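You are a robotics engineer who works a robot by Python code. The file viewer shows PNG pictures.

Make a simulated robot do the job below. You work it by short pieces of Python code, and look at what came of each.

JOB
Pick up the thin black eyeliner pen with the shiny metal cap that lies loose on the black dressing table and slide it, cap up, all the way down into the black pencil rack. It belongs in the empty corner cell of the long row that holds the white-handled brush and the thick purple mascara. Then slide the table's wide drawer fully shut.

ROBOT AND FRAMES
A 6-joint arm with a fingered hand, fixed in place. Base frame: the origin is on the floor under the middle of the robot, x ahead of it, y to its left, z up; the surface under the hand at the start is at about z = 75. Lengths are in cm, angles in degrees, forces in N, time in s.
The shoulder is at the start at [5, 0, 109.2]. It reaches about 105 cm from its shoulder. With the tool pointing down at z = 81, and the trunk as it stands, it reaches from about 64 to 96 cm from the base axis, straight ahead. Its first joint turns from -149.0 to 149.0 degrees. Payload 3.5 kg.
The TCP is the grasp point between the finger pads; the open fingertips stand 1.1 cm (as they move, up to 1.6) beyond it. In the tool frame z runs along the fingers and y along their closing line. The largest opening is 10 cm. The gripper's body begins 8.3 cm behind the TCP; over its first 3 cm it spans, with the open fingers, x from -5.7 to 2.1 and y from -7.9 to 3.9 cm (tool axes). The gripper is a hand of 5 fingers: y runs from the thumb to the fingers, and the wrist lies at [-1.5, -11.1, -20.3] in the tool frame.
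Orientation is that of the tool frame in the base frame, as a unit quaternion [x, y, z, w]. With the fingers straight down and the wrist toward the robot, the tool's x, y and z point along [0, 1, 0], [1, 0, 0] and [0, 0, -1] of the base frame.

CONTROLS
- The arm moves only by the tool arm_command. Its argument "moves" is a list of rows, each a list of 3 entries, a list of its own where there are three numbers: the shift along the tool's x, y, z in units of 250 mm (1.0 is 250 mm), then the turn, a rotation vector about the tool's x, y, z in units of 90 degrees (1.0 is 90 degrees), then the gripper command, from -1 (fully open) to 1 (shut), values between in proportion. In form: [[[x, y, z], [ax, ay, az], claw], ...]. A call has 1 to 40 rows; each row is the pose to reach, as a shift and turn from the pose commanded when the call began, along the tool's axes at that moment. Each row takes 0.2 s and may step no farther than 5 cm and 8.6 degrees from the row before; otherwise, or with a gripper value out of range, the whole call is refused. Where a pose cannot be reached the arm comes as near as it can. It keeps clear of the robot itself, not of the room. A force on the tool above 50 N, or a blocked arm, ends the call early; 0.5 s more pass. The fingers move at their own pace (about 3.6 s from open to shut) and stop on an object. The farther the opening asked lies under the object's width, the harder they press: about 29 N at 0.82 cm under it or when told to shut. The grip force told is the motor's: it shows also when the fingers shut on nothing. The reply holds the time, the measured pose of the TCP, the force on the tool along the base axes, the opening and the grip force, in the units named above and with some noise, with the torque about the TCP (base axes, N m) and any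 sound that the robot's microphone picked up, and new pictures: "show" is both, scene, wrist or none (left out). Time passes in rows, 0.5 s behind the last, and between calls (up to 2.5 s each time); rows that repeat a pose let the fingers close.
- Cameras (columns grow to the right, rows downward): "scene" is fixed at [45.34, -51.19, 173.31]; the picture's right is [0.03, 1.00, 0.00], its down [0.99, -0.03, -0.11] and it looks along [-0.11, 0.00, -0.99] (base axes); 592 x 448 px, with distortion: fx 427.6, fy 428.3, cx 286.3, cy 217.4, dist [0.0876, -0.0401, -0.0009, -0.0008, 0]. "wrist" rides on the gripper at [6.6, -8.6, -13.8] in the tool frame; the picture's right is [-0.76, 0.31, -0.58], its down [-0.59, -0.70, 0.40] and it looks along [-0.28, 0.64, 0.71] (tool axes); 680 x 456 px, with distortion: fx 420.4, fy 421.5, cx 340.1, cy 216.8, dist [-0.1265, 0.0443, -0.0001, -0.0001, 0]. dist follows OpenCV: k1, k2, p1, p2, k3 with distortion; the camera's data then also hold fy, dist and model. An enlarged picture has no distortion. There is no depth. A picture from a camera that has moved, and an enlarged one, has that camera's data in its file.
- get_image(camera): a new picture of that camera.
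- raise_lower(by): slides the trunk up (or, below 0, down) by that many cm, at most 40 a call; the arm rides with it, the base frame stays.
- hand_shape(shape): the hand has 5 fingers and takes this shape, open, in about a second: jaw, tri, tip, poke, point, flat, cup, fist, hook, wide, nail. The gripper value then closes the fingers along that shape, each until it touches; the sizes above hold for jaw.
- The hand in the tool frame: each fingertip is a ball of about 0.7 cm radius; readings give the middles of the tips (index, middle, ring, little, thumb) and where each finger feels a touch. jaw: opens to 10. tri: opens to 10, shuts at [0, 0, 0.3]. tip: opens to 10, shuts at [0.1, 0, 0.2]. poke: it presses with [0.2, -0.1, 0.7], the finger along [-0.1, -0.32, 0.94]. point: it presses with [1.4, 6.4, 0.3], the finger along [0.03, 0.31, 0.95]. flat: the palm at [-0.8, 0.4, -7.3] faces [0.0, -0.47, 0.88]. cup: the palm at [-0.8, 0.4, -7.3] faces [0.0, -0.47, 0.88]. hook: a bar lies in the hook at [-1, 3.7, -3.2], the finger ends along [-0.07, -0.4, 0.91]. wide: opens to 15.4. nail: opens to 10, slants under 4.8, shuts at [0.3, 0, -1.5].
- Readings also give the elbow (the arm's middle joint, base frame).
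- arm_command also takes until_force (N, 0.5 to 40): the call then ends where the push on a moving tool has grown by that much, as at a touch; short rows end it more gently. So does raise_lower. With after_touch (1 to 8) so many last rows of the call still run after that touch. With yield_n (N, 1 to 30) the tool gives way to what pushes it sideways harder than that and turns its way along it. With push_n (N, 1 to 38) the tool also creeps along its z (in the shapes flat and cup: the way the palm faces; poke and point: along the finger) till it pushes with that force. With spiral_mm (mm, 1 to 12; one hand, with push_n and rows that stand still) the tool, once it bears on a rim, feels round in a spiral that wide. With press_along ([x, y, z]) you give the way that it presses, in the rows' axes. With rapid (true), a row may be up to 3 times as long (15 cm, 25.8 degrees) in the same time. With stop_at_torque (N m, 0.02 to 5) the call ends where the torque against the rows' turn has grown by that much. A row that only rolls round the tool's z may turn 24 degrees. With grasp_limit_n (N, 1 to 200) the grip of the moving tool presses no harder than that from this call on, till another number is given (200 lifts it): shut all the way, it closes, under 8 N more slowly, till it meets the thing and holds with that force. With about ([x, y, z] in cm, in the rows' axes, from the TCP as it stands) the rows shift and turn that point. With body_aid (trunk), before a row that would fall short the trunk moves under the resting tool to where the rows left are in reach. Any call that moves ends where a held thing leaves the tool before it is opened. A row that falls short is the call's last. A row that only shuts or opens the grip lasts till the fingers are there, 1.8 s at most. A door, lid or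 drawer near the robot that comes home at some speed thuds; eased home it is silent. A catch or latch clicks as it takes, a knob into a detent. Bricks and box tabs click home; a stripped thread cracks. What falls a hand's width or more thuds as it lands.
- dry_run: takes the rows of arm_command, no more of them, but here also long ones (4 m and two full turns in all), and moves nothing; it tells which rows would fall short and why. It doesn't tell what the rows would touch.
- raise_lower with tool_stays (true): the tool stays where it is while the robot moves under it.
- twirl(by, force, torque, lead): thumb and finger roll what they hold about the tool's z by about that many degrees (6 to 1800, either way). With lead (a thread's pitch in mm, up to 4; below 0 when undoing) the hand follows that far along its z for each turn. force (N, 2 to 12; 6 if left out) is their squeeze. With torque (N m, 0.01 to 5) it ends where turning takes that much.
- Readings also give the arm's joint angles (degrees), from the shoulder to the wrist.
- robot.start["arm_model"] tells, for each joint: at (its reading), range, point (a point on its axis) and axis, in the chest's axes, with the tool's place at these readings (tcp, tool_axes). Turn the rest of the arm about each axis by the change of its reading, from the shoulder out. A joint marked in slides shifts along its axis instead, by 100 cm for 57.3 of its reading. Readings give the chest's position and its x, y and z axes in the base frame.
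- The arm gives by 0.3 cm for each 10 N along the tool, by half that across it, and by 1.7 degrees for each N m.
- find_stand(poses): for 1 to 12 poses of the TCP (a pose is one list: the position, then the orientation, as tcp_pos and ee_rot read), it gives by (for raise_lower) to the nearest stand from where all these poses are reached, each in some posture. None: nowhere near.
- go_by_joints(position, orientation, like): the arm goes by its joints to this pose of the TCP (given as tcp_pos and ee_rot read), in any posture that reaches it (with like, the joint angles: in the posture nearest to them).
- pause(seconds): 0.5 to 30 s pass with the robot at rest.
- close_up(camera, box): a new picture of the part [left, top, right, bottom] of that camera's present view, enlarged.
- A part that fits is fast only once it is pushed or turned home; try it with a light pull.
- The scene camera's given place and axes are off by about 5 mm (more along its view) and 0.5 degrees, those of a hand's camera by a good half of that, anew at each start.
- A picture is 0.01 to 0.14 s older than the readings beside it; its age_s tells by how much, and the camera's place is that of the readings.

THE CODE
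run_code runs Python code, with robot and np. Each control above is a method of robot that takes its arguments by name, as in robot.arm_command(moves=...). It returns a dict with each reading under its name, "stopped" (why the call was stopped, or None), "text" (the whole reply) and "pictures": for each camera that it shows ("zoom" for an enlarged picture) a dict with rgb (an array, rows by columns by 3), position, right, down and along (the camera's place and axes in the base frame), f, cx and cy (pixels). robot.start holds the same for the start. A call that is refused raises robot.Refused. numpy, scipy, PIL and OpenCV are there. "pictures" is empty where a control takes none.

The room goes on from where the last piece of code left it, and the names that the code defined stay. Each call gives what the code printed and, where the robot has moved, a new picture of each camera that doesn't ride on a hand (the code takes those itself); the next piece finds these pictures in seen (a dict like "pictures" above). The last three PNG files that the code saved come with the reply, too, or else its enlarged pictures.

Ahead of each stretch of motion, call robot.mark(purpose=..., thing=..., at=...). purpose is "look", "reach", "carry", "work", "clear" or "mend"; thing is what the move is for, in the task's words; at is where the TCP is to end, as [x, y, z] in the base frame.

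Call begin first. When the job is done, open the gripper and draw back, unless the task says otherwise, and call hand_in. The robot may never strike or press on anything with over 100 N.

Request:
begin()

```text
The code runs in /workdir/runs/start0.
time_s: 0.0
tcp_pos: [52.39, -52.69, 105.53]
ee_rot: [0.708, 0.706, -0.001, 0.0]
force: [0.4, 0.1, -0.1]
ft_torque: [0.0, 0.0, -0.01]
width: 10.0
gripper_force: 0.1
shape: jaw
fingertips: [[0.61, 5.51, 0.02], [-1.11, 5.71, 0.46], [-2.85, 5.72, -0.05], [-4.25, 5.31, -2.11], [-0.01, -5.87, 0.29]]
joint angles: [56.2, 104.3, 0.0, 11.1, 30.3, -82.7, -54.3]
elbow: [35.79, -46.24, 123.15]
trunk travel left (down, up): [-58.7, 12.3]
chest position: [0.01, -0.11, 109.22]
chest axes: [[1.0, 0.0, -0.0003], [0.0, 1.0, 0.0006], [0.0003, -0.0006, 1.0]]
at 0 s; pictures: scene
```

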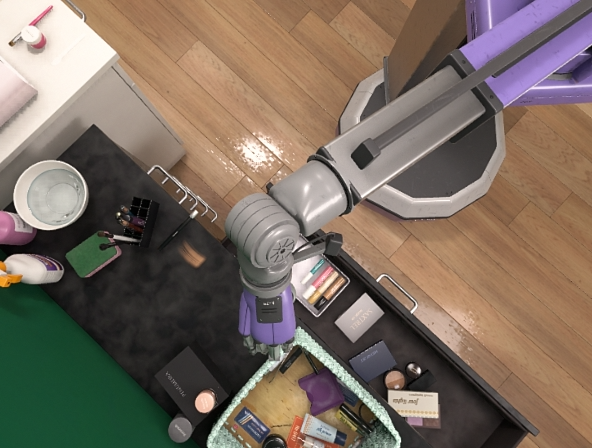

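```python
import numpy as np, cv2
from PIL import Image
print(robot.start.keys())
for k,v in robot.start.items():
    if k!='pictures': print(k, v)
p=robot.start['pictures']['scene']
print({k:v for k,v in p.items() if k!='rgb'})
r=robot.close_up(camera='scene', box=[90,170,220,280])
print(r['text'])
z=r['pictures']['zoom']; print({k:v for k,v in z.items() if k!='rgb'}, z['rgb'].shape)
Image.fromarray(z['rgb']).save('z1.png')
w=robot.get_image(camera='wrist')
print({k:v for k,v in w['pictures']['wrist'].items() if k!='rgb'})
Image.fromarray(w['pictures']['wrist']['rgb']).save('w1.png')
Image.fromarray(p['rgb']).resize((1184,896),Image.LANCZOS).save('s1.png')
```

```text
dict_keys(['stopped', 'text', 'time_s', 'tcp_pos', 'ee_rot', 'force', 'ft_torque', 'width', 'gripper_force', 'shape', 'fingertips', 'joint angles', 'elbow', 'trunk travel left (down, up)', 'chest position', 'chest axes', 'pictures', 'arm_model'])
stopped None
text time_s: 0.0
tcp_pos: [52.39, -52.69, 105.53]
ee_rot: [0.708, 0.706, -0.001, 0.0]
force: [0.4, 0.1, -0.1]
ft_torque: [0.0, 0.0, -0.01]
width: 10.0
gripper_force: 0.1
shape: jaw
fingertips: [[0.61, 5.51, 0.02], [-1.11, 5.71, 0.46], [-2.85, 5.72, -0.05], [-4.25, 5.31, -2.11], [-0.01, -5.87, 0.29]]
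joint angles: [56.2, 104.3, 0.0, 11.1, 30.3, -82.7, -54.3]
elbow: [35.79, -46.24, 123.15]
trunk travel left (down, up): [-58.7, 12.3]
chest position: [0.01, -0.11, 109.22]
chest axes: [[1.0, 0.0, -0.0003], [0.0, 1.0, 0.0006], [0.0003, -0.0006, 1.0]]
time_s 0.0
tcp_pos [52.39, -52.69, 105.53]
ee_rot [0.708, 0.706, -0.001, 0.0]
force [0.4, 0.1, -0.1]
ft_torque [0.0, 0.0, -0.01]
width 10.0
gripper_force 0.1
shape jaw
fingertips [[0.61, 5.51, 0.02], [-1.11, 5.71, 0.46], [-2.85, 5.72, -0.05], [-4.25, 5.31, -2.11], [-0.01, -5.87, 0.29]]
joint angles [56.2, 104.3, 0.0, 11.1, 30.3, -82.7, -54.3]
elbow [35.79, -46.24, 123.15]
trunk travel left (down, up) [-58.7, 12.3]
chest position [0.01, -0.11, 109.22]
chest axes [[1.0, 0.0, -0.0003], [0.0, 1.0, 0.0006], [0.0003, -0.0006, 1.0]]
arm_model {'at': [56.21, 104.31, 0.0, 11.05, 30.28, -82.7, -54.28], 'range': [[-147.0, 147.0], [38.0, 138.0], [0.0, 0.0], [0.0, 19.0], [-164.0, 164.0], [-115.0, 115.0], [-172.0, 172.0]], 'point': [[4.97, 0.06, -12.97], [4.96, 0.07, 0.03], [24.36, -28.91, 8.95], [35.84, -46.06, 14.23], [35.84, -46.06, 14.23], [41.23, -54.11, 16.71], [45.14, -54.11, 11.52]], 'axis': [[0.0003, -0.0006, -1.0], [-0.831, -0.5562, 0.0001], [0.0, 0.0, 0.0], [0.5389, -0.8051, 0.2478], [0.5389, -0.8051, 0.2478], [-0.6482, -0.5842, -0.4884], [0.6021, -0.0006, -0.7984]], 'slides': [False, False, False, True, False, False, False], 'tcp': [52.35, -52.62, -3.58], 'tool_axes': [[0.0, 1.0, -0.0007], [1.0, 0.0, 0.0003], [0.0003, -0.0007, -1.0]]}
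{'position': array([ 45.34, -51.19, 173.31]), 'right': array([0.0339, 0.9994, 0.    ]), 'down': array([ 0.9938, -0.0338, -0.1055]), 'along': array([-0.1054,  0.0036, -0.9944]), 'f': 427.6, 'cx': 286.3, 'cy': 217.4, 'fy': 428.3, 'dist': array([ 0.0876, -0.0401, -0.0009, -0.0008,  0.    ]), 'model': 'radial', 'age_s': 0.021}
4.12 times; it has an f, cx and cy of its own
{'position': array([ 45.34, -51.19, 173.31]), 'right': array([0.0339, 0.9994, 0.    ]), 'down': array([ 0.9938, -0.0338, -0.1055]), 'along': array([-0.1054,  0.0036, -0.9944]), 'f': 1761.1, 'cx': 829.3, 'cy': 193.9, 'age_s': 0.021} (450, 592, 3)
{'position': array([ 43.72, -46.04, 119.35]), 'right': array([ 0.3074, -0.7572,  0.5763]), 'down': array([-0.7038, -0.5886, -0.3978]), 'along': array([ 0.6406, -0.2833, -0.7137]), 'f': 420.4, 'cx': 340.1, 'cy': 216.8, 'fy': 421.5, 'dist': array([-1.265e-01,  4.430e-02, -1.000e-04, -1.000e-04,  0.000e+00]), 'model': 'radial', 'age_s': 0.014}
at 0 s; pictures: z1.png, w1.png, s1.png
```

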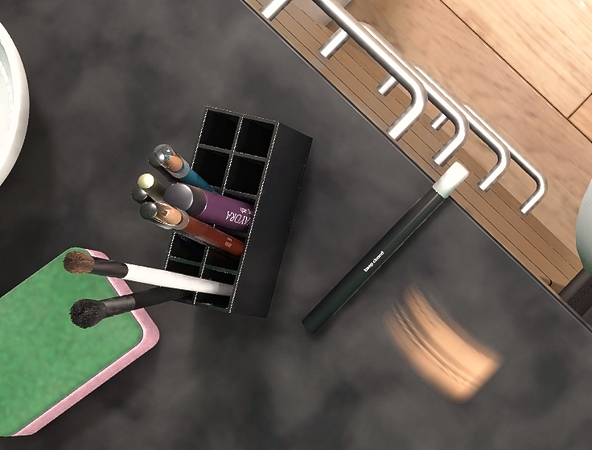

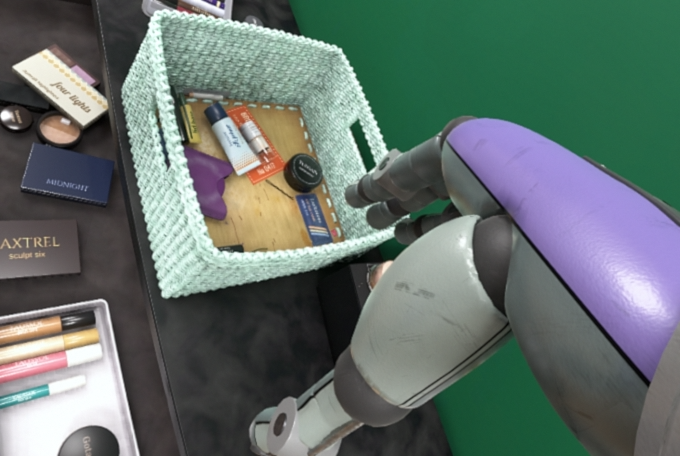

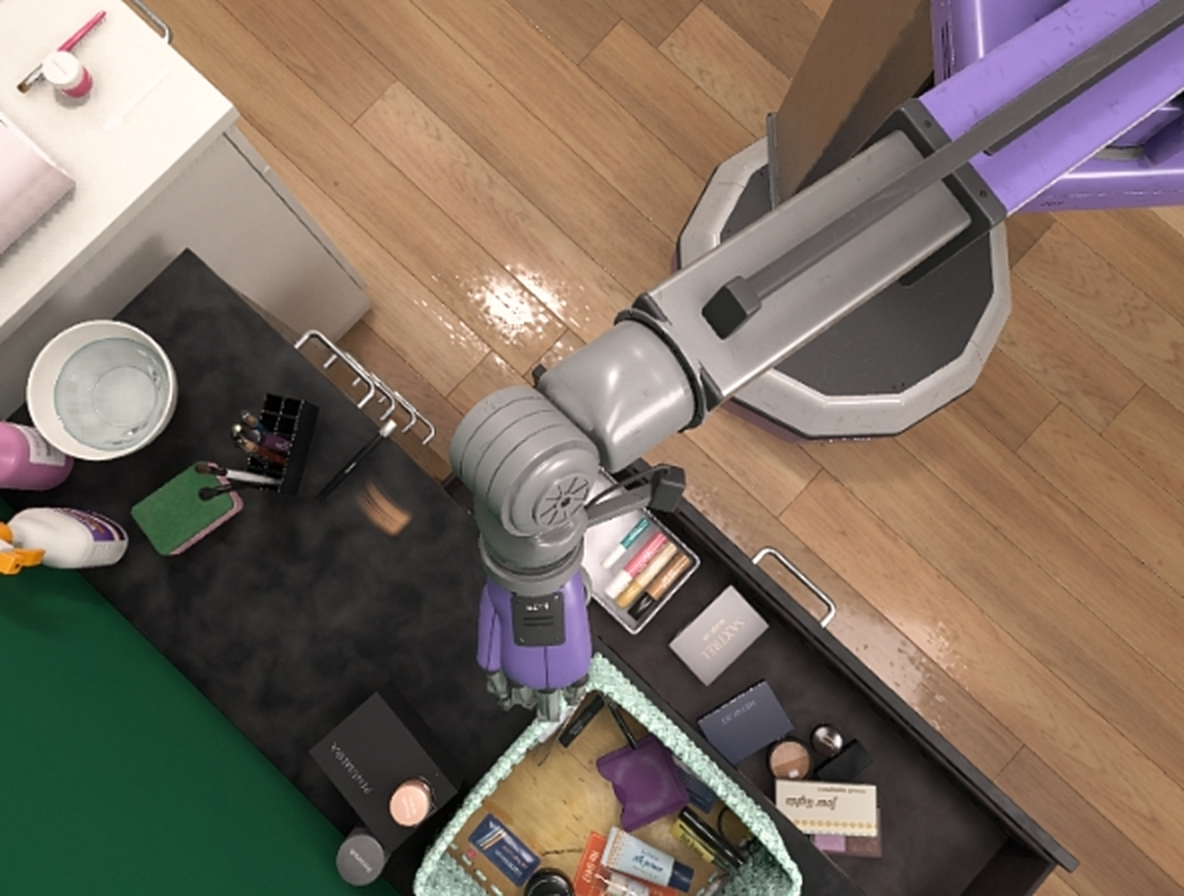

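```python
from scipy.spatial.transform import Rotation as Rot
def ray(p,u,v):
    fy=p.get('fy',p['f'])
    if 'dist' in p:
        K=np.array([[p['f'],0,p['cx']],[0,fy,p['cy']],[0,0,1]])
        xy=cv2.undistortPointsIter(np.array([[[u,v]]],float),K,np.array(p['dist']),None,None,(3,100,1e-9))[0,0]
    else: xy=[(u-p['cx'])/p['f'],(v-p['cy'])/fy]
    d=np.array(p['along'])+xy[0]*np.array(p['right'])+xy[1]*np.array(p['down'])
    return np.array(p['position'],float), d/np.linalg.norm(d)
def atz(p,u,v,z):
    o,d=ray(p,u,v); return o+d*(z-o[2])/d[2]
def proj(p,X):
    X=np.atleast_2d(X)-np.array(p['position'])
    c=np.stack([X@p['right'],X@p['down'],X@p['along']],1)
    K=np.array([[p['f'],0,p['cx']],[0,p.get('fy',p['f']),p['cy']],[0,0,1]])
    return cv2.projectPoints(c,np.zeros(3),np.zeros(3),K,np.array(p.get('dist',np.zeros(5)),float))[0][:,0]
def zoom(cam,box,name,scale=2,gamma=0.7):
    r=robot.close_up(camera=cam,box=box); z=r['pictures']['zoom']
    im=(255*(z['rgb']/255.)**gamma).astype(np.uint8)
    Image.fromarray(im).resize((im.shape[1]*scale,im.shape[0]*scale),Image.LANCZOS).save(name)
    return z
zr=zoom('scene',[95,185,194,260],'zr.png',gamma=0.6)
zp=zoom('scene',[135,190,234,265],'zp.png')
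zd=zoom('scene',[300,200,592,448],'zd.png')
for z in (zr,zp,zd): print(z['f'],z['cx'],z['cy'],z['rgb'].shape)
```

```text
2586.9 1143.1 194.3 (450, 592, 3)
2578.4 904.3 164.3 (450, 592, 3)
792.4 37.0 32.0 (450, 592, 3)
at 0 s; pictures: zr.png, zp.png, zd.png
```

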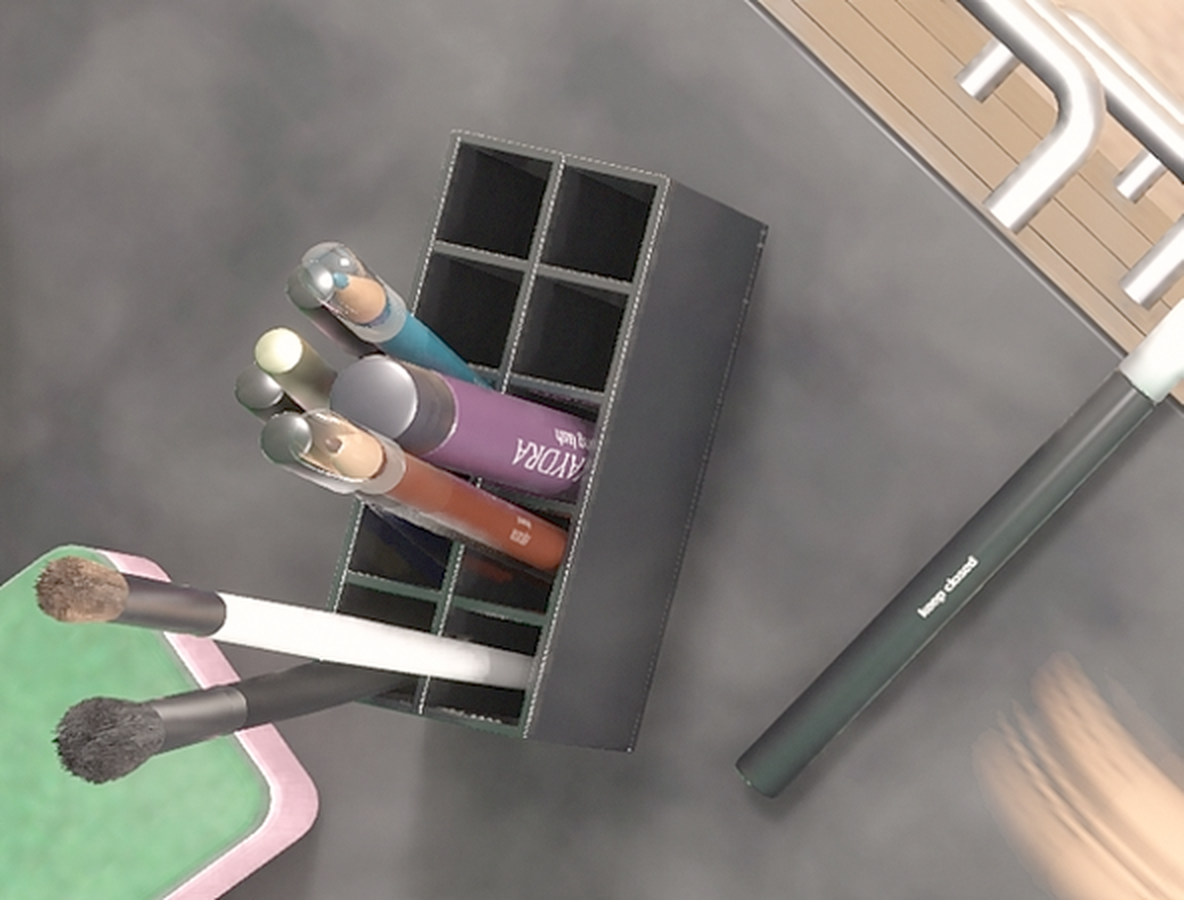

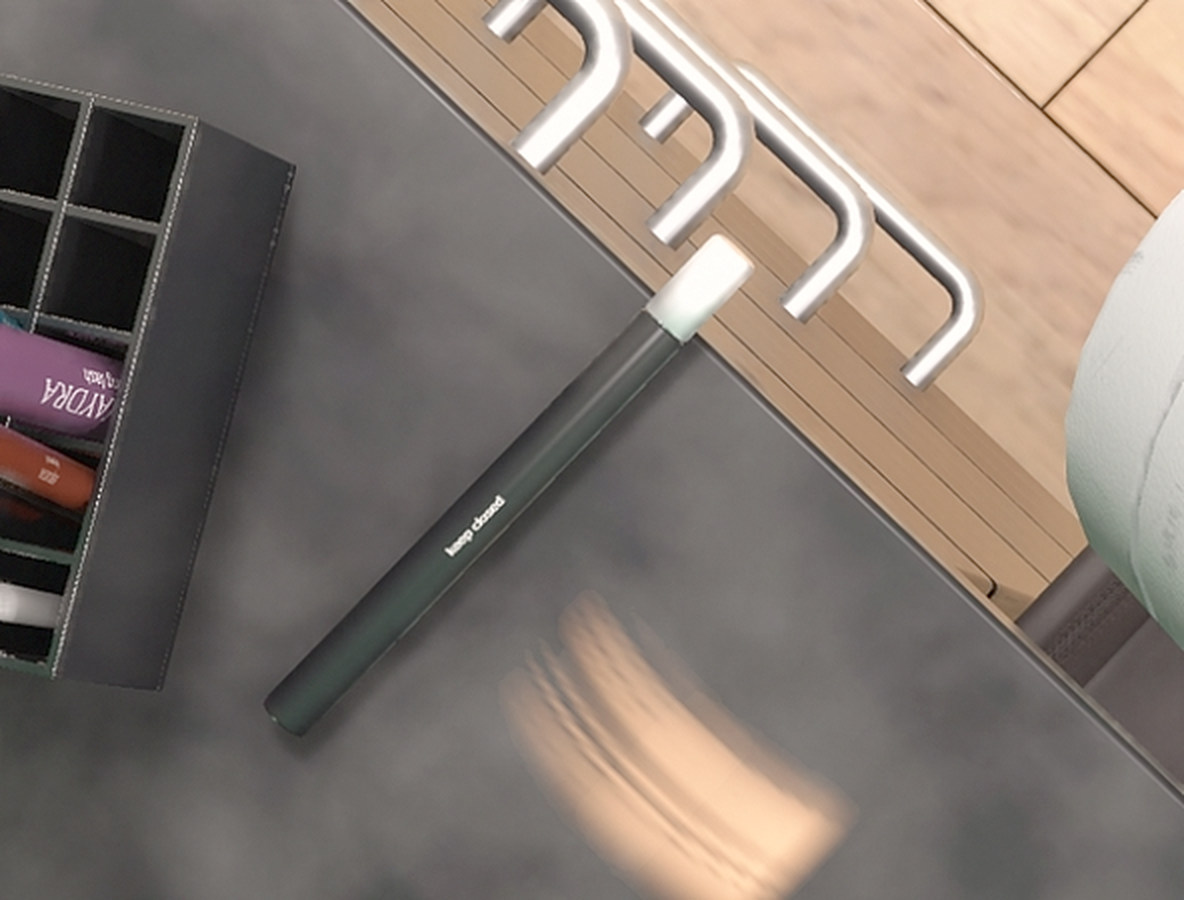

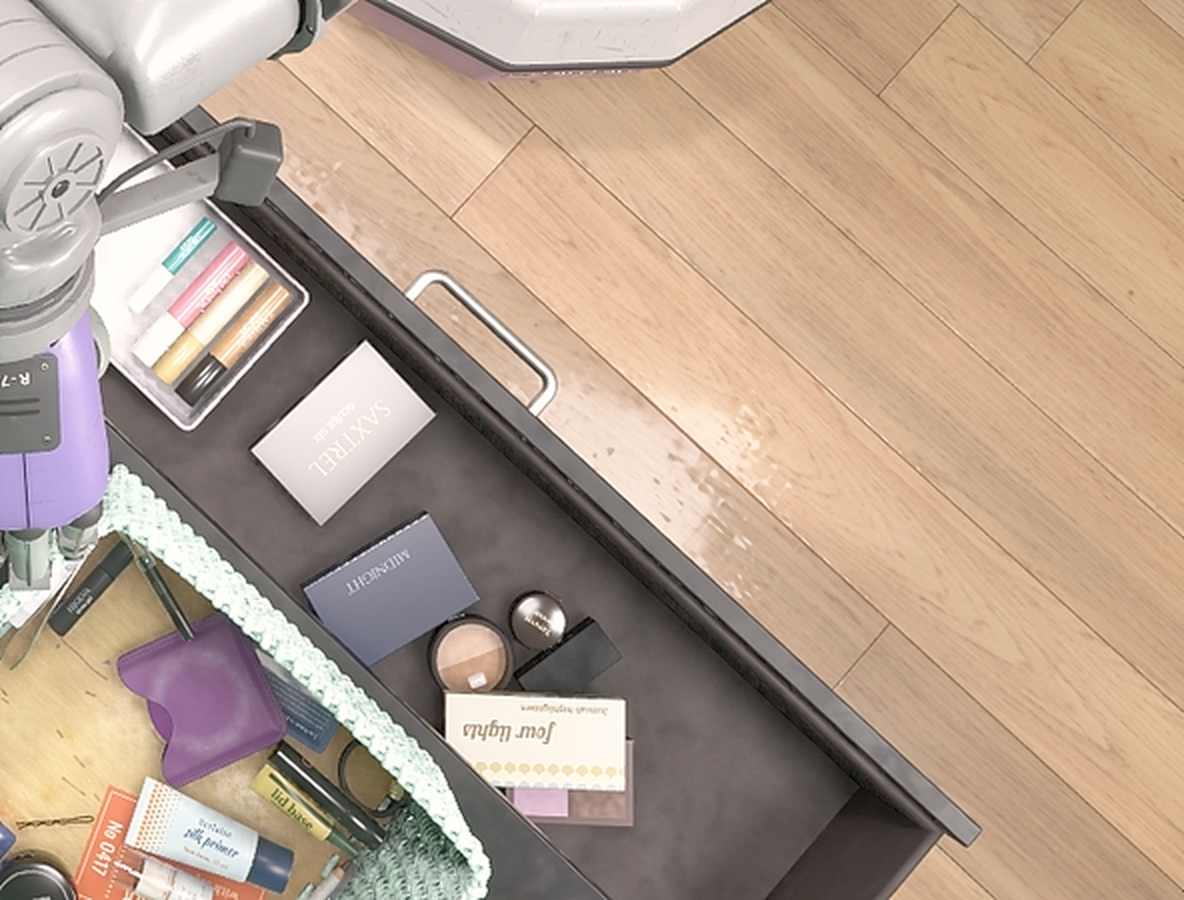

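```python
np.set_printoptions(precision=2,suppress=True)
def P(z,u,v,h): return atz(z,(u+.5)/2-.5,(v+.5)/2-.5,h)
a=P(zp,283,722,75.5); b=P(zp,738,247,75.5); c=P(zp,665,324,75.5)
print('pen',a,b,c,np.linalg.norm(a-b),np.linalg.norm(b-c),(b-a)/np.linalg.norm(a-b))
print('dia',np.linalg.norm(P(zp,264,706,75.5)-P(zp,301,738,75.5)),np.linalg.norm(P(zp,646,308,75.5)-P(zp,684,343,75.5)))
e1=P(zp,345,0,75); e2=P(zp,1184,795,75); print('edge',e1,e2,(e2-e1)/np.linalg.norm(e2-e1))
b1=P(zr,768,226,75); b2=P(zr,632,751,75); print('rack bottom',b1,b2,np.linalg.norm(b1-b2))
for h in (79,80,81,81.5,82,83):
    print(h,P(zr,668,176,h),P(zr,526,738,h),P(zr,453,130,h))
for h in (66,68,70,72,74):
    print(h,'drawer front',P(zd,200,105,h),P(zd,982,828,h),'handle',P(zd,435,275,h),P(zd,553,380,h))
print('table edge',P(zd,108,430,75),P(zd,608,898,75))
wp=w['pictures']['wrist']
for h in (74,75,76): print(h,atz(wp,95,0,h),atz(wp,183,455,h))
```

```text
pen [ 41.47 -79.95  75.5 ] [ 32.7  -71.23  75.5 ] [ 34.14 -72.64  75.5 ] 12.35731788989563 2.0097779232646005 [-0.71  0.71  0.  ]
dia 0.938904455351954 0.9995628087075711
edge [ 27.58 -78.86  75.  ] [ 43.41 -63.    75.  ] [0.71 0.71 0.  ]
rack bottom [ 30.79 -79.83  75.  ] [ 40.75 -82.44  75.  ] 10.300171117809478
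79 [ 30.39 -80.5   79.  ] [ 40.64 -83.09  79.  ] [ 29.4  -84.46  79.  ]
80 [ 30.55 -80.19  80.  ] [ 40.69 -82.75  80.  ] [ 29.57 -84.11  80.  ]
81 [ 30.71 -79.88  81.  ] [ 40.74 -82.42  81.  ] [ 29.74 -83.75  81.  ]
81.5 [ 30.79 -79.72  81.5 ] [ 40.76 -82.25  81.5 ] [ 29.82 -83.58  81.5 ]
82 [ 30.87 -79.57  82.  ] [ 40.79 -82.08  82.  ] [ 29.91 -83.4   82.  ]
83 [ 31.02 -79.26  83.  ] [ 40.84 -81.74  83.  ] [ 30.08 -83.05  83.  ]
66 drawer front [ 37.02 -42.38  66.  ] [85.67  6.26 66.  ] handle [ 48.99 -27.09  66.  ] [ 56.19 -19.63  66.  ]
68 drawer front [ 37.17 -42.54  68.  ] [84.91  5.19 68.  ] handle [ 48.92 -27.54  68.  ] [ 55.99 -20.22  68.  ]
70 drawer front [ 37.33 -42.71  70.  ] [84.16  4.12 70.  ] handle [ 48.86 -27.99  70.  ] [ 55.79 -20.81  70.  ]
72 drawer front [ 37.48 -42.87  72.  ] [83.41  3.05 72.  ] handle [ 48.79 -28.44  72.  ] [ 55.58 -21.4   72.  ]
74 drawer front [ 37.64 -43.03  74.  ] [82.66  1.98 74.  ] handle [ 48.72 -28.89  74.  ] [ 55.38 -21.98  74.  ]
table edge [ 57.36 -49.56  75.  ] [ 85.48 -21.01  75.  ]
74 [ 88.11 -18.78  74.  ] [ 47.54 -58.96  74.  ]
75 [ 87.13 -19.38  75.  ] [ 47.45 -58.68  75.  ]
76 [ 86.15 -19.98  76.  ] [ 47.37 -58.39  76.  ]
at 0 s; pictures: none, as the robot has not moved
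```

```python
from scipy.spatial.transform import Slerp
from scipy.optimize import least_squares
AM=robot.start['arm_model']; CH=np.array(robot.start['chest position'])
def fk(q):
    R=np.eye(3); t=np.zeros(3); pts=[]
    for i in range(7):
        ax=np.array(AM['axis'][i]); pt=np.array(AM['point'][i]); d=q[i]-AM['at'][i]
        pts.append(R@pt+t+CH)
        if np.linalg.norm(ax)<.5: continue
        if AM['slides'][i]: t=t+R@ax*d*100/57.3
        else:
            Ri=Rot.from_rotvec(ax/np.linalg.norm(ax)*np.radians(d)).as_matrix()
            t=t+R@(pt-Ri@pt); R=R@Ri
    return R@np.array(AM['tcp'])+t+CH, R@np.array(AM['tool_axes']).T, pts
def ik(p,R,q0):
    idx=[0,1,3,4,5,6]
    def f(x):
        q=np.zeros(7); q[idx]=x; pp,RR,_=fk(q)
        return np.r_[pp-p,20*Rot.from_matrix(RR@R.T).as_rotvec()]
    s=least_squares(f,np.array(q0)[idx]); q=np.zeros(7); q[idx]=s.x; return q
def hd(a): return np.array([np.cos(np.radians(a)),np.sin(np.radians(a)),0])
DN=np.array([0,0,-1.]); N=hd(-45); E=hd(45)
def Rpick(a,az=-45):
    c,s=np.cos(np.radians(a)),np.sin(np.radians(a)); z=c*hd(az)+s*DN; x=-s*hd(az)+c*DN
    return np.stack([x,np.cross(z,x),z],1)
def Rins(a,az):
    c,s=np.cos(np.radians(a)),np.sin(np.radians(a)); z=c*DN+s*hd(az); x=-s*DN+c*hd(az)
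    return np.stack([x,np.cross(z,x),z],1)
cell=P(zr,598,222,81.3); print('cell',cell)
G=b+(a-b)/np.linalg.norm(a-b)*1.0; print(G)
q0=np.array(robot.start['joint angles'])
p0=np.array(robot.start['tcp_pos']); R0=Rot.from_quat(robot.start['ee_rot']).as_matrix()
def trace(pa,Ra,pb,Rb,q,n=10):
    rv=Rot.from_matrix(Ra.T@Rb).as_rotvec(); print('turn',np.degrees(np.linalg.norm(rv)),rv/np.linalg.norm(rv))
    for s in np.linspace(0,1,n+1)[1:]:
        R=Ra@Rot.from_rotvec(rv*s).as_matrix(); q=ik(pa+(pb-pa)*s,R,q); print(q.round(0),fk(q)[2][5].round(0))
    return q
for A in (40,):
    q=trace(p0,R0,G,Rpick(A),q0,5)
    q=trace(G+[0,0,12],Rpick(A),cell+[0,0,14],Rins(A,-15),q)
    print(ik(cell+[0,0,5.5],Rins(A,-15),q))
    print(robot.find_stand(poses=[list(G)+list(Rot.from_matrix(Rpick(A)).as_quat()),list(cell+[0,0,5.5])+list(Rot.from_matrix(Rins(A,-15)).as_quat())])['text'])
```

```text
cell [ 31.55 -81.04  81.3 ]
[ 33.41 -71.94  75.5 ]
turn 66.35293290120197 [-0.3  -0.71 -0.64]
[ 61.  99.   0.  10.  35. -76. -74.] [ 36. -56. 119.]
[ 66.  92.   0.   9.  42. -72. -96.] [ 31. -59. 112.]
[  72.   86.    0.   10.   49.  -70. -119.] [ 26. -62. 105.]
[  77.   80.    0.   12.   56.  -71. -141.] [ 20. -66.  97.]
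[  82.   74.    0.   14.   62.  -75. -162.] [ 15. -69.  90.]
turn 158.90941882100088 [0.09 0.19 0.98]
[  82.   83.    0.   13.   65.  -75. -142.] [ 14. -69. 101.]
[  83.   83.    0.   12.   69.  -69. -129.] [ 14. -69. 101.]
[  83.   83.    0.   12.   72.  -63. -116.] [ 14. -68. 101.]
[  82.   83.    0.   11.   74.  -55. -103.] [ 14. -67. 101.]
[ 82.  83.   0.  11.  72. -48. -87.] [ 15. -66. 102.]
[ 81.  84.   0.  11.  67. -40. -68.] [ 16. -65. 103.]
[ 80.  85.   0.  10.  57. -35. -45.] [ 17. -65. 104.]
[ 79.  87.   0.  11.  42. -33. -17.] [ 18. -65. 106.]
[ 78.  89.   0.  11.  27. -34.  11.] [ 19. -66. 108.]
[ 77.  90.   0.  12.  15. -40.  35.] [ 21. -67. 110.]
[ 76.71  83.4    0.    11.96  17.78 -33.06  31.79]
by: -10.0
at 0 s; pictures: scene
```

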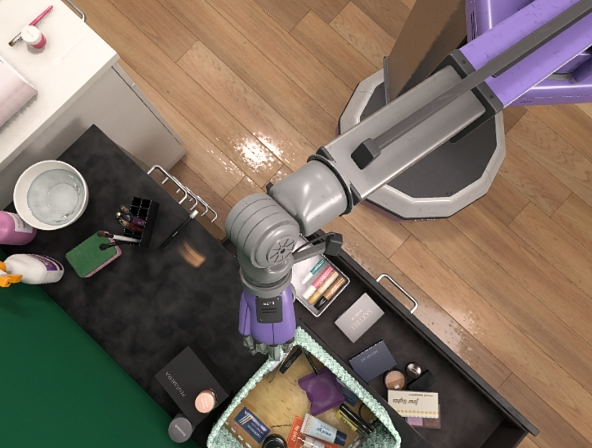

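```python
cmd={'p':p0.copy(),'R':R0.copy(),'g':-1.0}
def row(p,R,g):
    return [list(map(float,cmd['R'].T@(np.array(p)-cmd['p'])/25)), list(map(float,Rot.from_matrix(cmd['R'].T@R).as_rotvec()/(np.pi/2))), float(g)]
for A in (40,45,50,55):
    print(A, ik(G,Rpick(A),[82,74,0,14,62,-75,-162]), ik(cell+[0,0,5.5],Rins(A,-15),[77,83,0,12,18,-33,32]))
    rows=[row(G,Rpick(A),0.4),row(G+[0,0,12],Rpick(A),0.4),row(cell+[0,0,14],Rins(A,-15),0.4),row(cell+[0,0,5.5],Rins(A,-15),0.4)]
    print(robot.dry_run(moves=rows)['text'])
    print(robot.find_stand(poses=[list(G)+list(Rot.from_matrix(Rpick(A)).as_quat()),list(cell+[0,0,5.5])+list(Rot.from_matrix(Rins(A,-15)).as_quat())])['text'])
```

```text
40 [  81.6    74.4     0.     14.25   61.57  -74.62 -162.4 ] [ 76.71  83.4    0.    11.96  17.78 -33.06  31.79]
every row is in reach
fingertips at the last pose, as now bent (base frame): [[30.7, -86.5, 87.2], [29.6, -86.4, 85.8], [28.1, -86.0, 85.0], [25.8, -85.0, 85.6], [33.3, -75.5, 86.6]]
by: -10.0
45 [  80.98   75.53    0.     14.65   57.52  -76.06 -157.09] [ 77.61  82.27   0.    11.73  26.33 -30.39  26.76]
every row is in reach
fingertips at the last pose, as now bent (base frame): [[30.6, -86.5, 87.2], [29.7, -86.5, 85.7], [28.3, -86.1, 84.8], [25.9, -85.0, 85.2], [33.3, -75.5, 86.6]]
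by: -10.0
50 [  80.33   76.56    0.     15.13   53.7   -77.84 -152.  ] [ 78.44  81.06   0.    11.56  36.08 -28.17  20.51]
every row is in reach
fingertips at the last pose, as now bent (base frame): [[30.6, -86.5, 87.2], [29.8, -86.5, 85.7], [28.4, -86.1, 84.6], [26.1, -85.1, 84.8], [33.4, -75.5, 86.6]]
by: -10.0
55 [  79.66   77.5     0.     15.68   50.11  -79.93 -147.15] [ 79.19  79.77   0.    11.46  47.01 -26.53  13.04]
every row is in reach
fingertips at the last pose, as now bent (base frame): [[30.6, -86.5, 87.3], [29.9, -86.5, 85.6], [28.6, -86.2, 84.5], [26.2, -85.1, 84.5], [33.4, -75.5, 86.6]]
by: -10.0
at 0 s; pictures: scene
```

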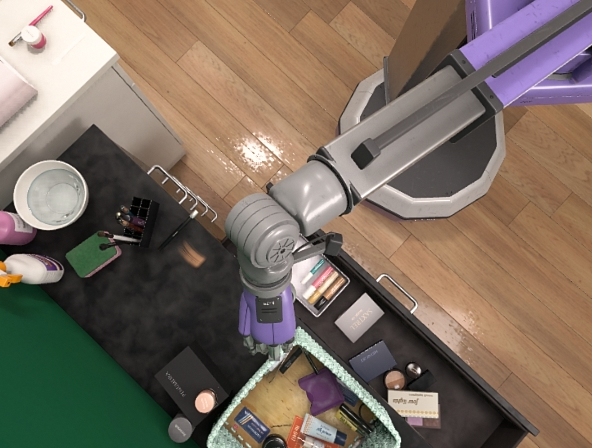

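```python
A=45
def go(path,**kw):
    rows=[row(*x) for x in path]
    r=robot.arm_command(moves=rows,**kw)
    if r['stopped'] is None:
        cmd['p'],cmd['R'],cmd['g']=np.array(path[-1][0],float),path[-1][1].copy(),path[-1][2]
    else:
        cmd['p'],cmd['R']=np.array(r['tcp_pos']),Rot.from_quat(r['ee_rot']).as_matrix()
    global last; last=r
    print(r['text']); print('stopped',r['stopped'],'aim',path[-1][0],'rot err',np.degrees(Rot.from_matrix(Rot.from_quat(r['ee_rot']).as_matrix()@path[-1][1].T).as_rotvec()))
    return r
def ease(n): 
    t=np.linspace(0,1,n+1)[1:]; return t*t*(3-2*t)
def line(p,R,g,n):
    rv=Rot.from_matrix(cmd['R'].T@R).as_rotvec()
    return [(cmd['p']+(np.array(p)-cmd['p'])*s, cmd['R']@Rot.from_rotvec(rv*s).as_matrix(), g) for s in ease(n)]
Rp=Rpick(A); pre=G-6*Rp[:,2]
robot.mark(purpose='reach',thing='thin black eyeliner pen',at=list(map(float,G)))
r=robot.hand_shape(shape='tip'); print(r['text'])
r=go(line(pre,Rp,0.4,16),show='both')
w2=r['pictures']['wrist']; Image.fromarray(w2['rgb']).resize((1360,912),Image.LANCZOS).save('w2.png')
z2=zoom('scene',[130,165,250,256],'z2.png')
```

```text
time_s: 0.9
tcp_pos: [52.42, -52.66, 105.55]
ee_rot: [0.708, 0.706, 0.0, -0.001]
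force: [-0.4, 0.7, 0.6]
ft_torque: [0.01, -0.02, 0.0]
width: 9.95
gripper_force: 0.1
shape: tip
fingertips: [[0.07, 5.5, 0.04], [-0.88, -1.01, -3.0], [-2.42, -1.54, -3.49], [-3.49, -1.39, -4.14], [-0.01, -5.87, 0.29]]
joint angles: [56.2, 104.3, 0.0, 11.1, 30.3, -82.7, -54.2]
elbow: [35.79, -46.24, 123.15]
trunk travel left (down, up): [-58.7, 12.3]
chest position: [0.0, -0.11, 109.22]
chest axes: [[1.0, 0.0, -0.0003], [0.0, 1.0, 0.0006], [0.0003, -0.0006, 1.0]]
time_s: 5.2
tcp_pos: [30.72, -69.05, 79.67]
ee_rot: [0.354, 0.854, -0.144, 0.354]
force: [-0.8, -0.1, 0.0]
ft_torque: [0.02, -0.01, 0.02]
width: 2.67
gripper_force: 0.0
shape: tip
fingertips: [[-0.03, 2.09, 0.4], [-0.92, -1.22, -3.2], [-2.39, -1.7, -4.11], [-3.32, -1.55, -4.92], [0.0, -2.41, 0.39]]
joint angles: [82.9, 78.3, 0.0, 12.3, 56.8, -79.3, -155.6]
elbow: [12.34, -57.74, 97.13]
joints allow a turn about the tool's z of: [130.0, -30.0]
trunk travel left (down, up): [-58.7, 12.3]
chest position: [0.03, -0.12, 109.2]
chest axes: [[1.0, 0.0, 0.0003], [0.0, 1.0, 0.0009], [-0.0003, -0.0009, 1.0]]
stopped None aim [ 30.41 -68.94  79.74] rot err [ 0.25 -0.13  0.08]
at 5 s; pictures: scene, w2.png, z2.png
```

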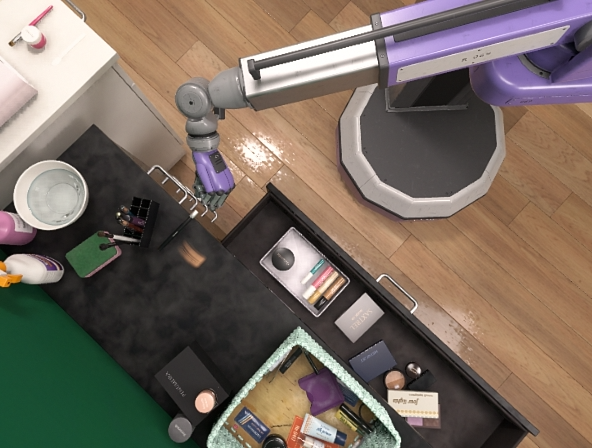

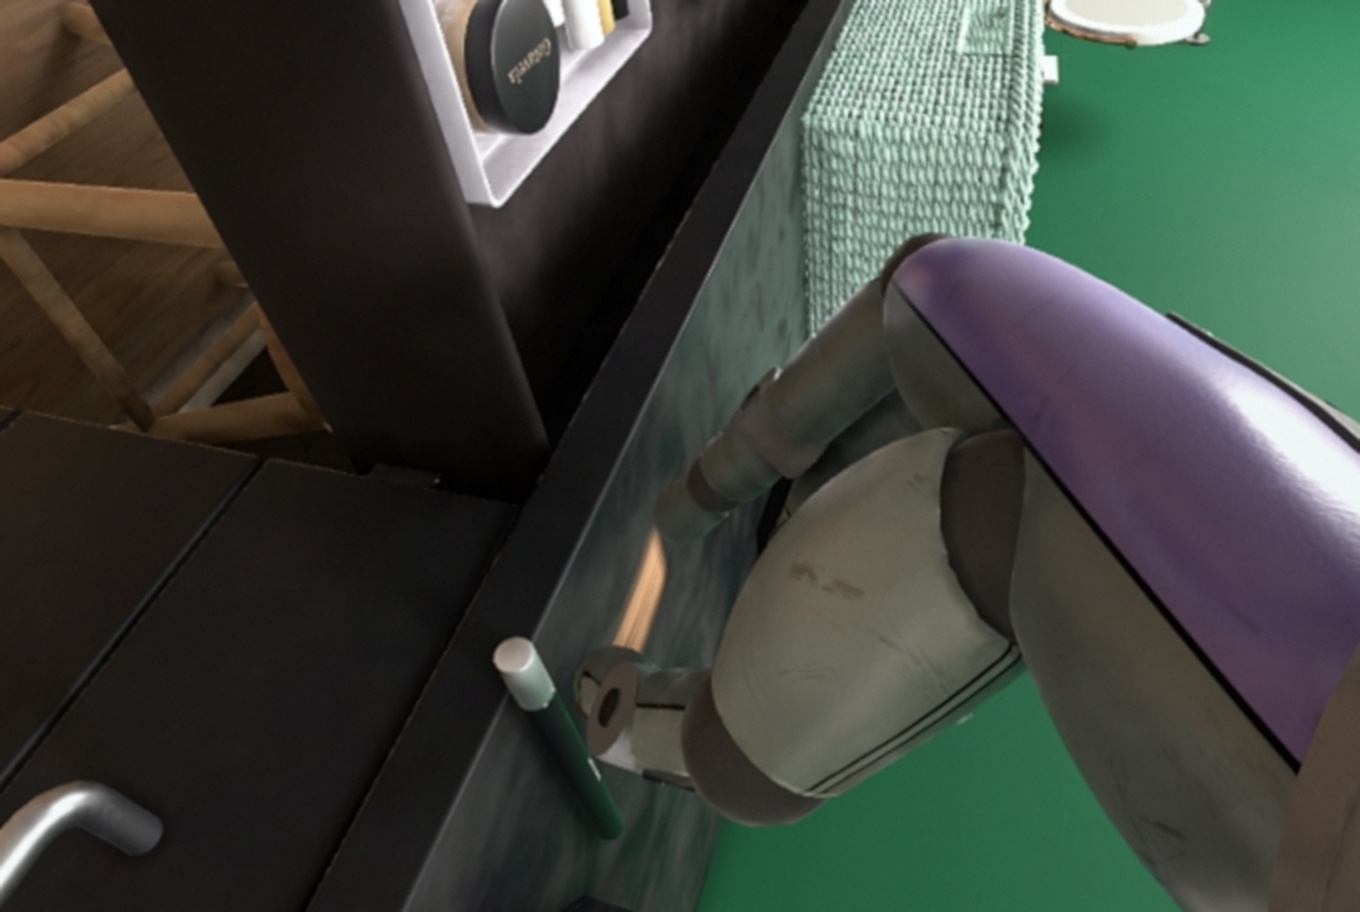

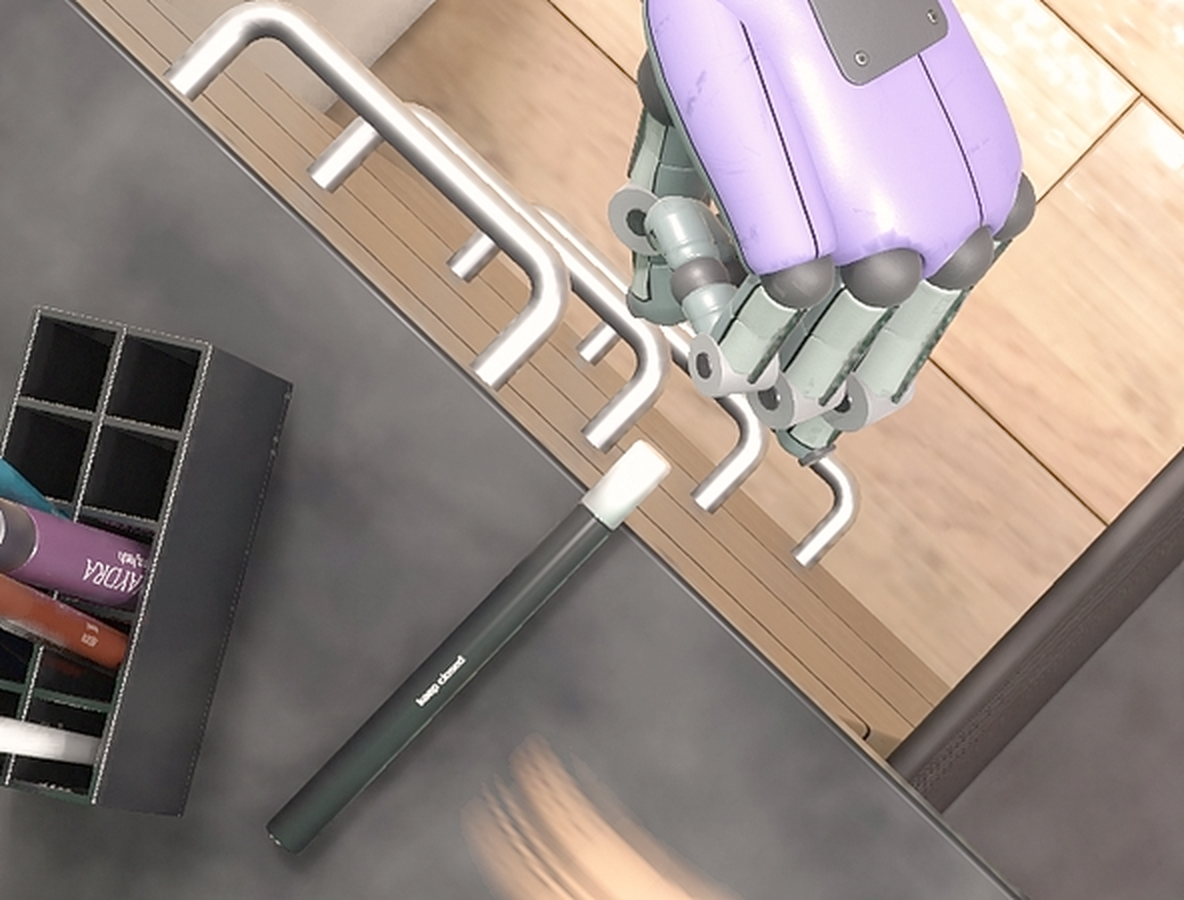

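```python
def tri(rays):
    M=np.zeros((3,3)); v=np.zeros(3)
    for o,d in rays:
        Q=np.eye(3)-np.outer(d,d); M+=Q; v+=Q@o
    X=np.linalg.solve(M,v)
    return X,[ (o+d*((X-o)@d))-X for o,d in rays]
def ray2(z,u,v): return ray(z,(u+.5)/2-.5,(v+.5)/2-.5)
def pose(r): return np.array(r['tcp_pos']),Rot.from_quat(r['ee_rot']).as_matrix()
def overlay(z,pts,name,rad=0.7,gamma=0.6,scale=2):
    im=(255*(z['rgb']/255.)**gamma).astype(np.uint8)
    im=cv2.resize(im,None,fx=scale,fy=scale,interpolation=cv2.INTER_CUBIC)
    rads=rad if hasattr(rad,'__len__') else [rad]*len(pts)
    for X,rr in zip(pts,rads):
        uv=(proj(z,X)[0]+.5)*scale-.5; d=(X-z['position'])@z['along']
        cv2.circle(im,tuple(int(round(x)) for x in uv),max(1,int(rr*z['f']*scale/d)),(255,0,0),1,cv2.LINE_AA)
        cv2.circle(im,tuple(int(round(x)) for x in uv),2,(255,255,0),-1)
    Image.fromarray(im).save(name)
print('cap end',tri([ray2(w2,514,656),ray2(z2,656,451)]))
print('tail',tri([ray2(w2,609,826),ray2(z2,281,842)]))
pt,Rt=pose(last); tips=[pt+Rt@np.array(t) for t in last['fingertips']]
zw=zoom('wrist',[200,200,440,430],'zw.png'); print({k:v for k,v in zw.items() if k!='rgb'})
overlay(zw,[tips[0],tips[4],a,b],'zw.png',[.7,.7,.47,.5])
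overlay(z2,tips,'z2.png')
for i in range(4):
    g=robot.get_image(camera='wrist'); print(g.keys(), g.get('tcp_pos'), g['pictures']['wrist']['position'])
```

```text
cap end (array([ 32.63, -71.49,  75.3 ]), [array([-0.04, -0.18,  0.04]), array([ 0.04,  0.18, -0.04])])
tail (array([ 41.39, -80.18,  75.22]), [array([-0.05, -0.11,  0.03]), array([ 0.05,  0.11, -0.03])])
{'position': array([ 14.35, -64.87,  84.77]), 'right': array([0.31, 0.12, 0.94]), 'down': array([-0.  , -0.99,  0.13]), 'along': array([ 0.95, -0.04, -0.3 ]), 'f': 800.0, 'cx': 380.5, 'cy': 32.2, 'age_s': 0.027}
dict_keys(['stopped', 'text', 'taken', 'pictures']) None [ 14.35 -64.87  84.77]
dict_keys(['stopped', 'text', 'taken', 'pictures']) None [ 14.35 -64.87  84.77]
dict_keys(['stopped', 'text', 'taken', 'pictures']) None [ 14.35 -64.87  84.77]
dict_keys(['stopped', 'text', 'taken', 'pictures']) None [ 14.35 -64.87  84.77]
at 5 s; pictures: zw.png, z2.png
```

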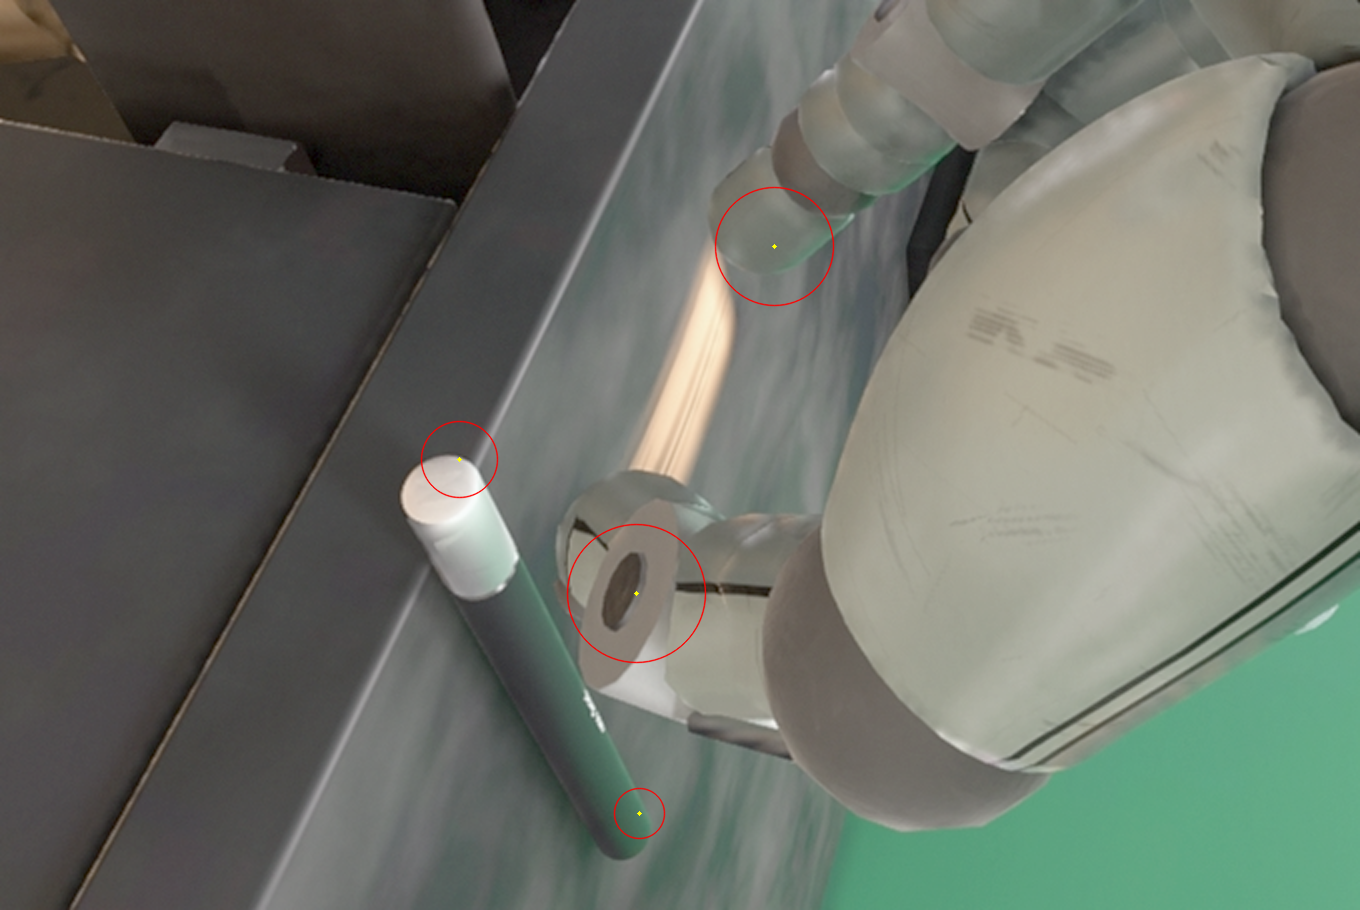

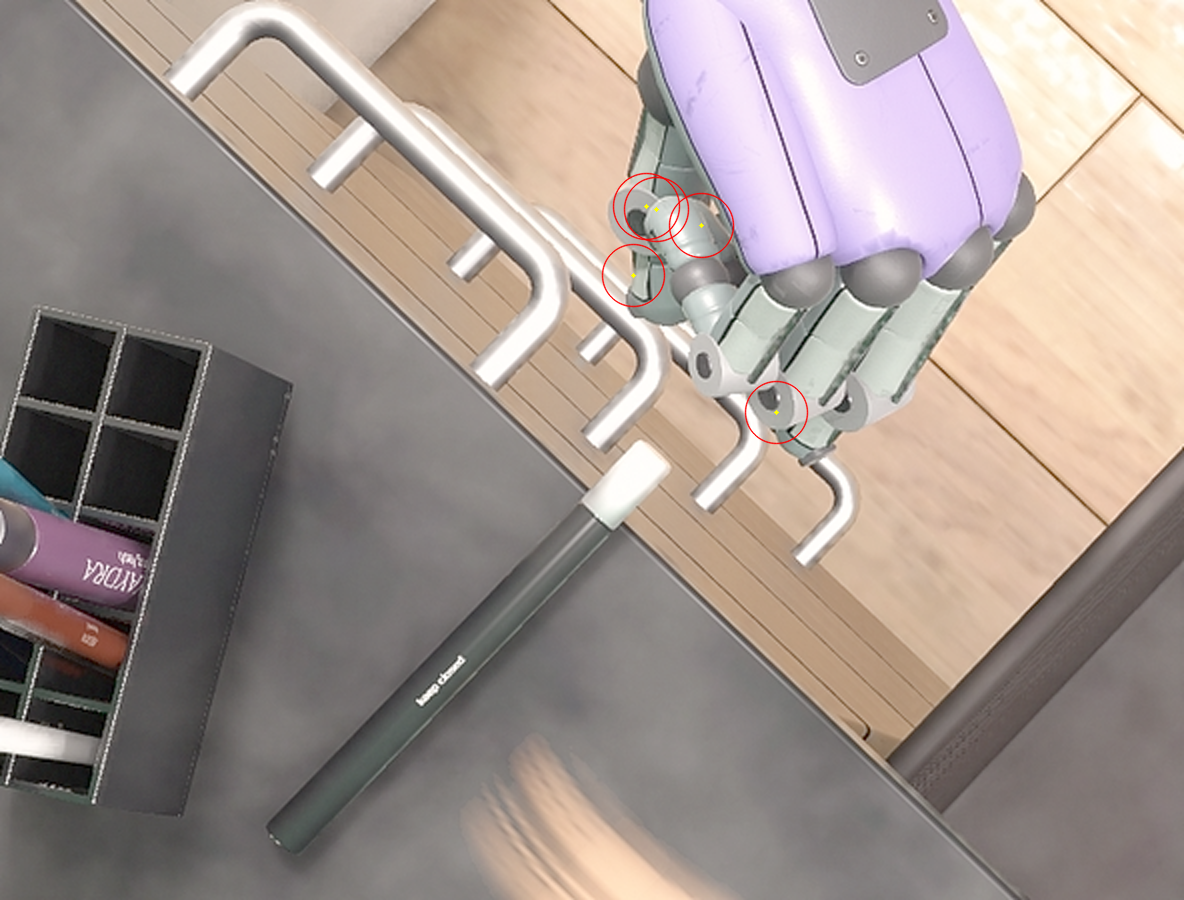

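```python
zs=zoom('scene',[180,175,230,220],'zs.png',gamma=0.8); print(zs['f'])
overlay(zs,[tips[0],tips[4]],'zs.png',gamma=0.9)
zi=zoom('wrist',[290,220,404,296],'zi.png'); overlay(zi,[tips[0],tips[4]],'zi.png',gamma=0.55)
zt=zoom('wrist',[260,305,374,381],'zt.png'); overlay(zt,[tips[0],tips[4]],'zt.png',gamma=0.55)
print(zi['f'],zt['f'])
```

```text
4295.8
2488.5 2418.8
at 5 s; pictures: zs.png, zi.png, zt.png
```

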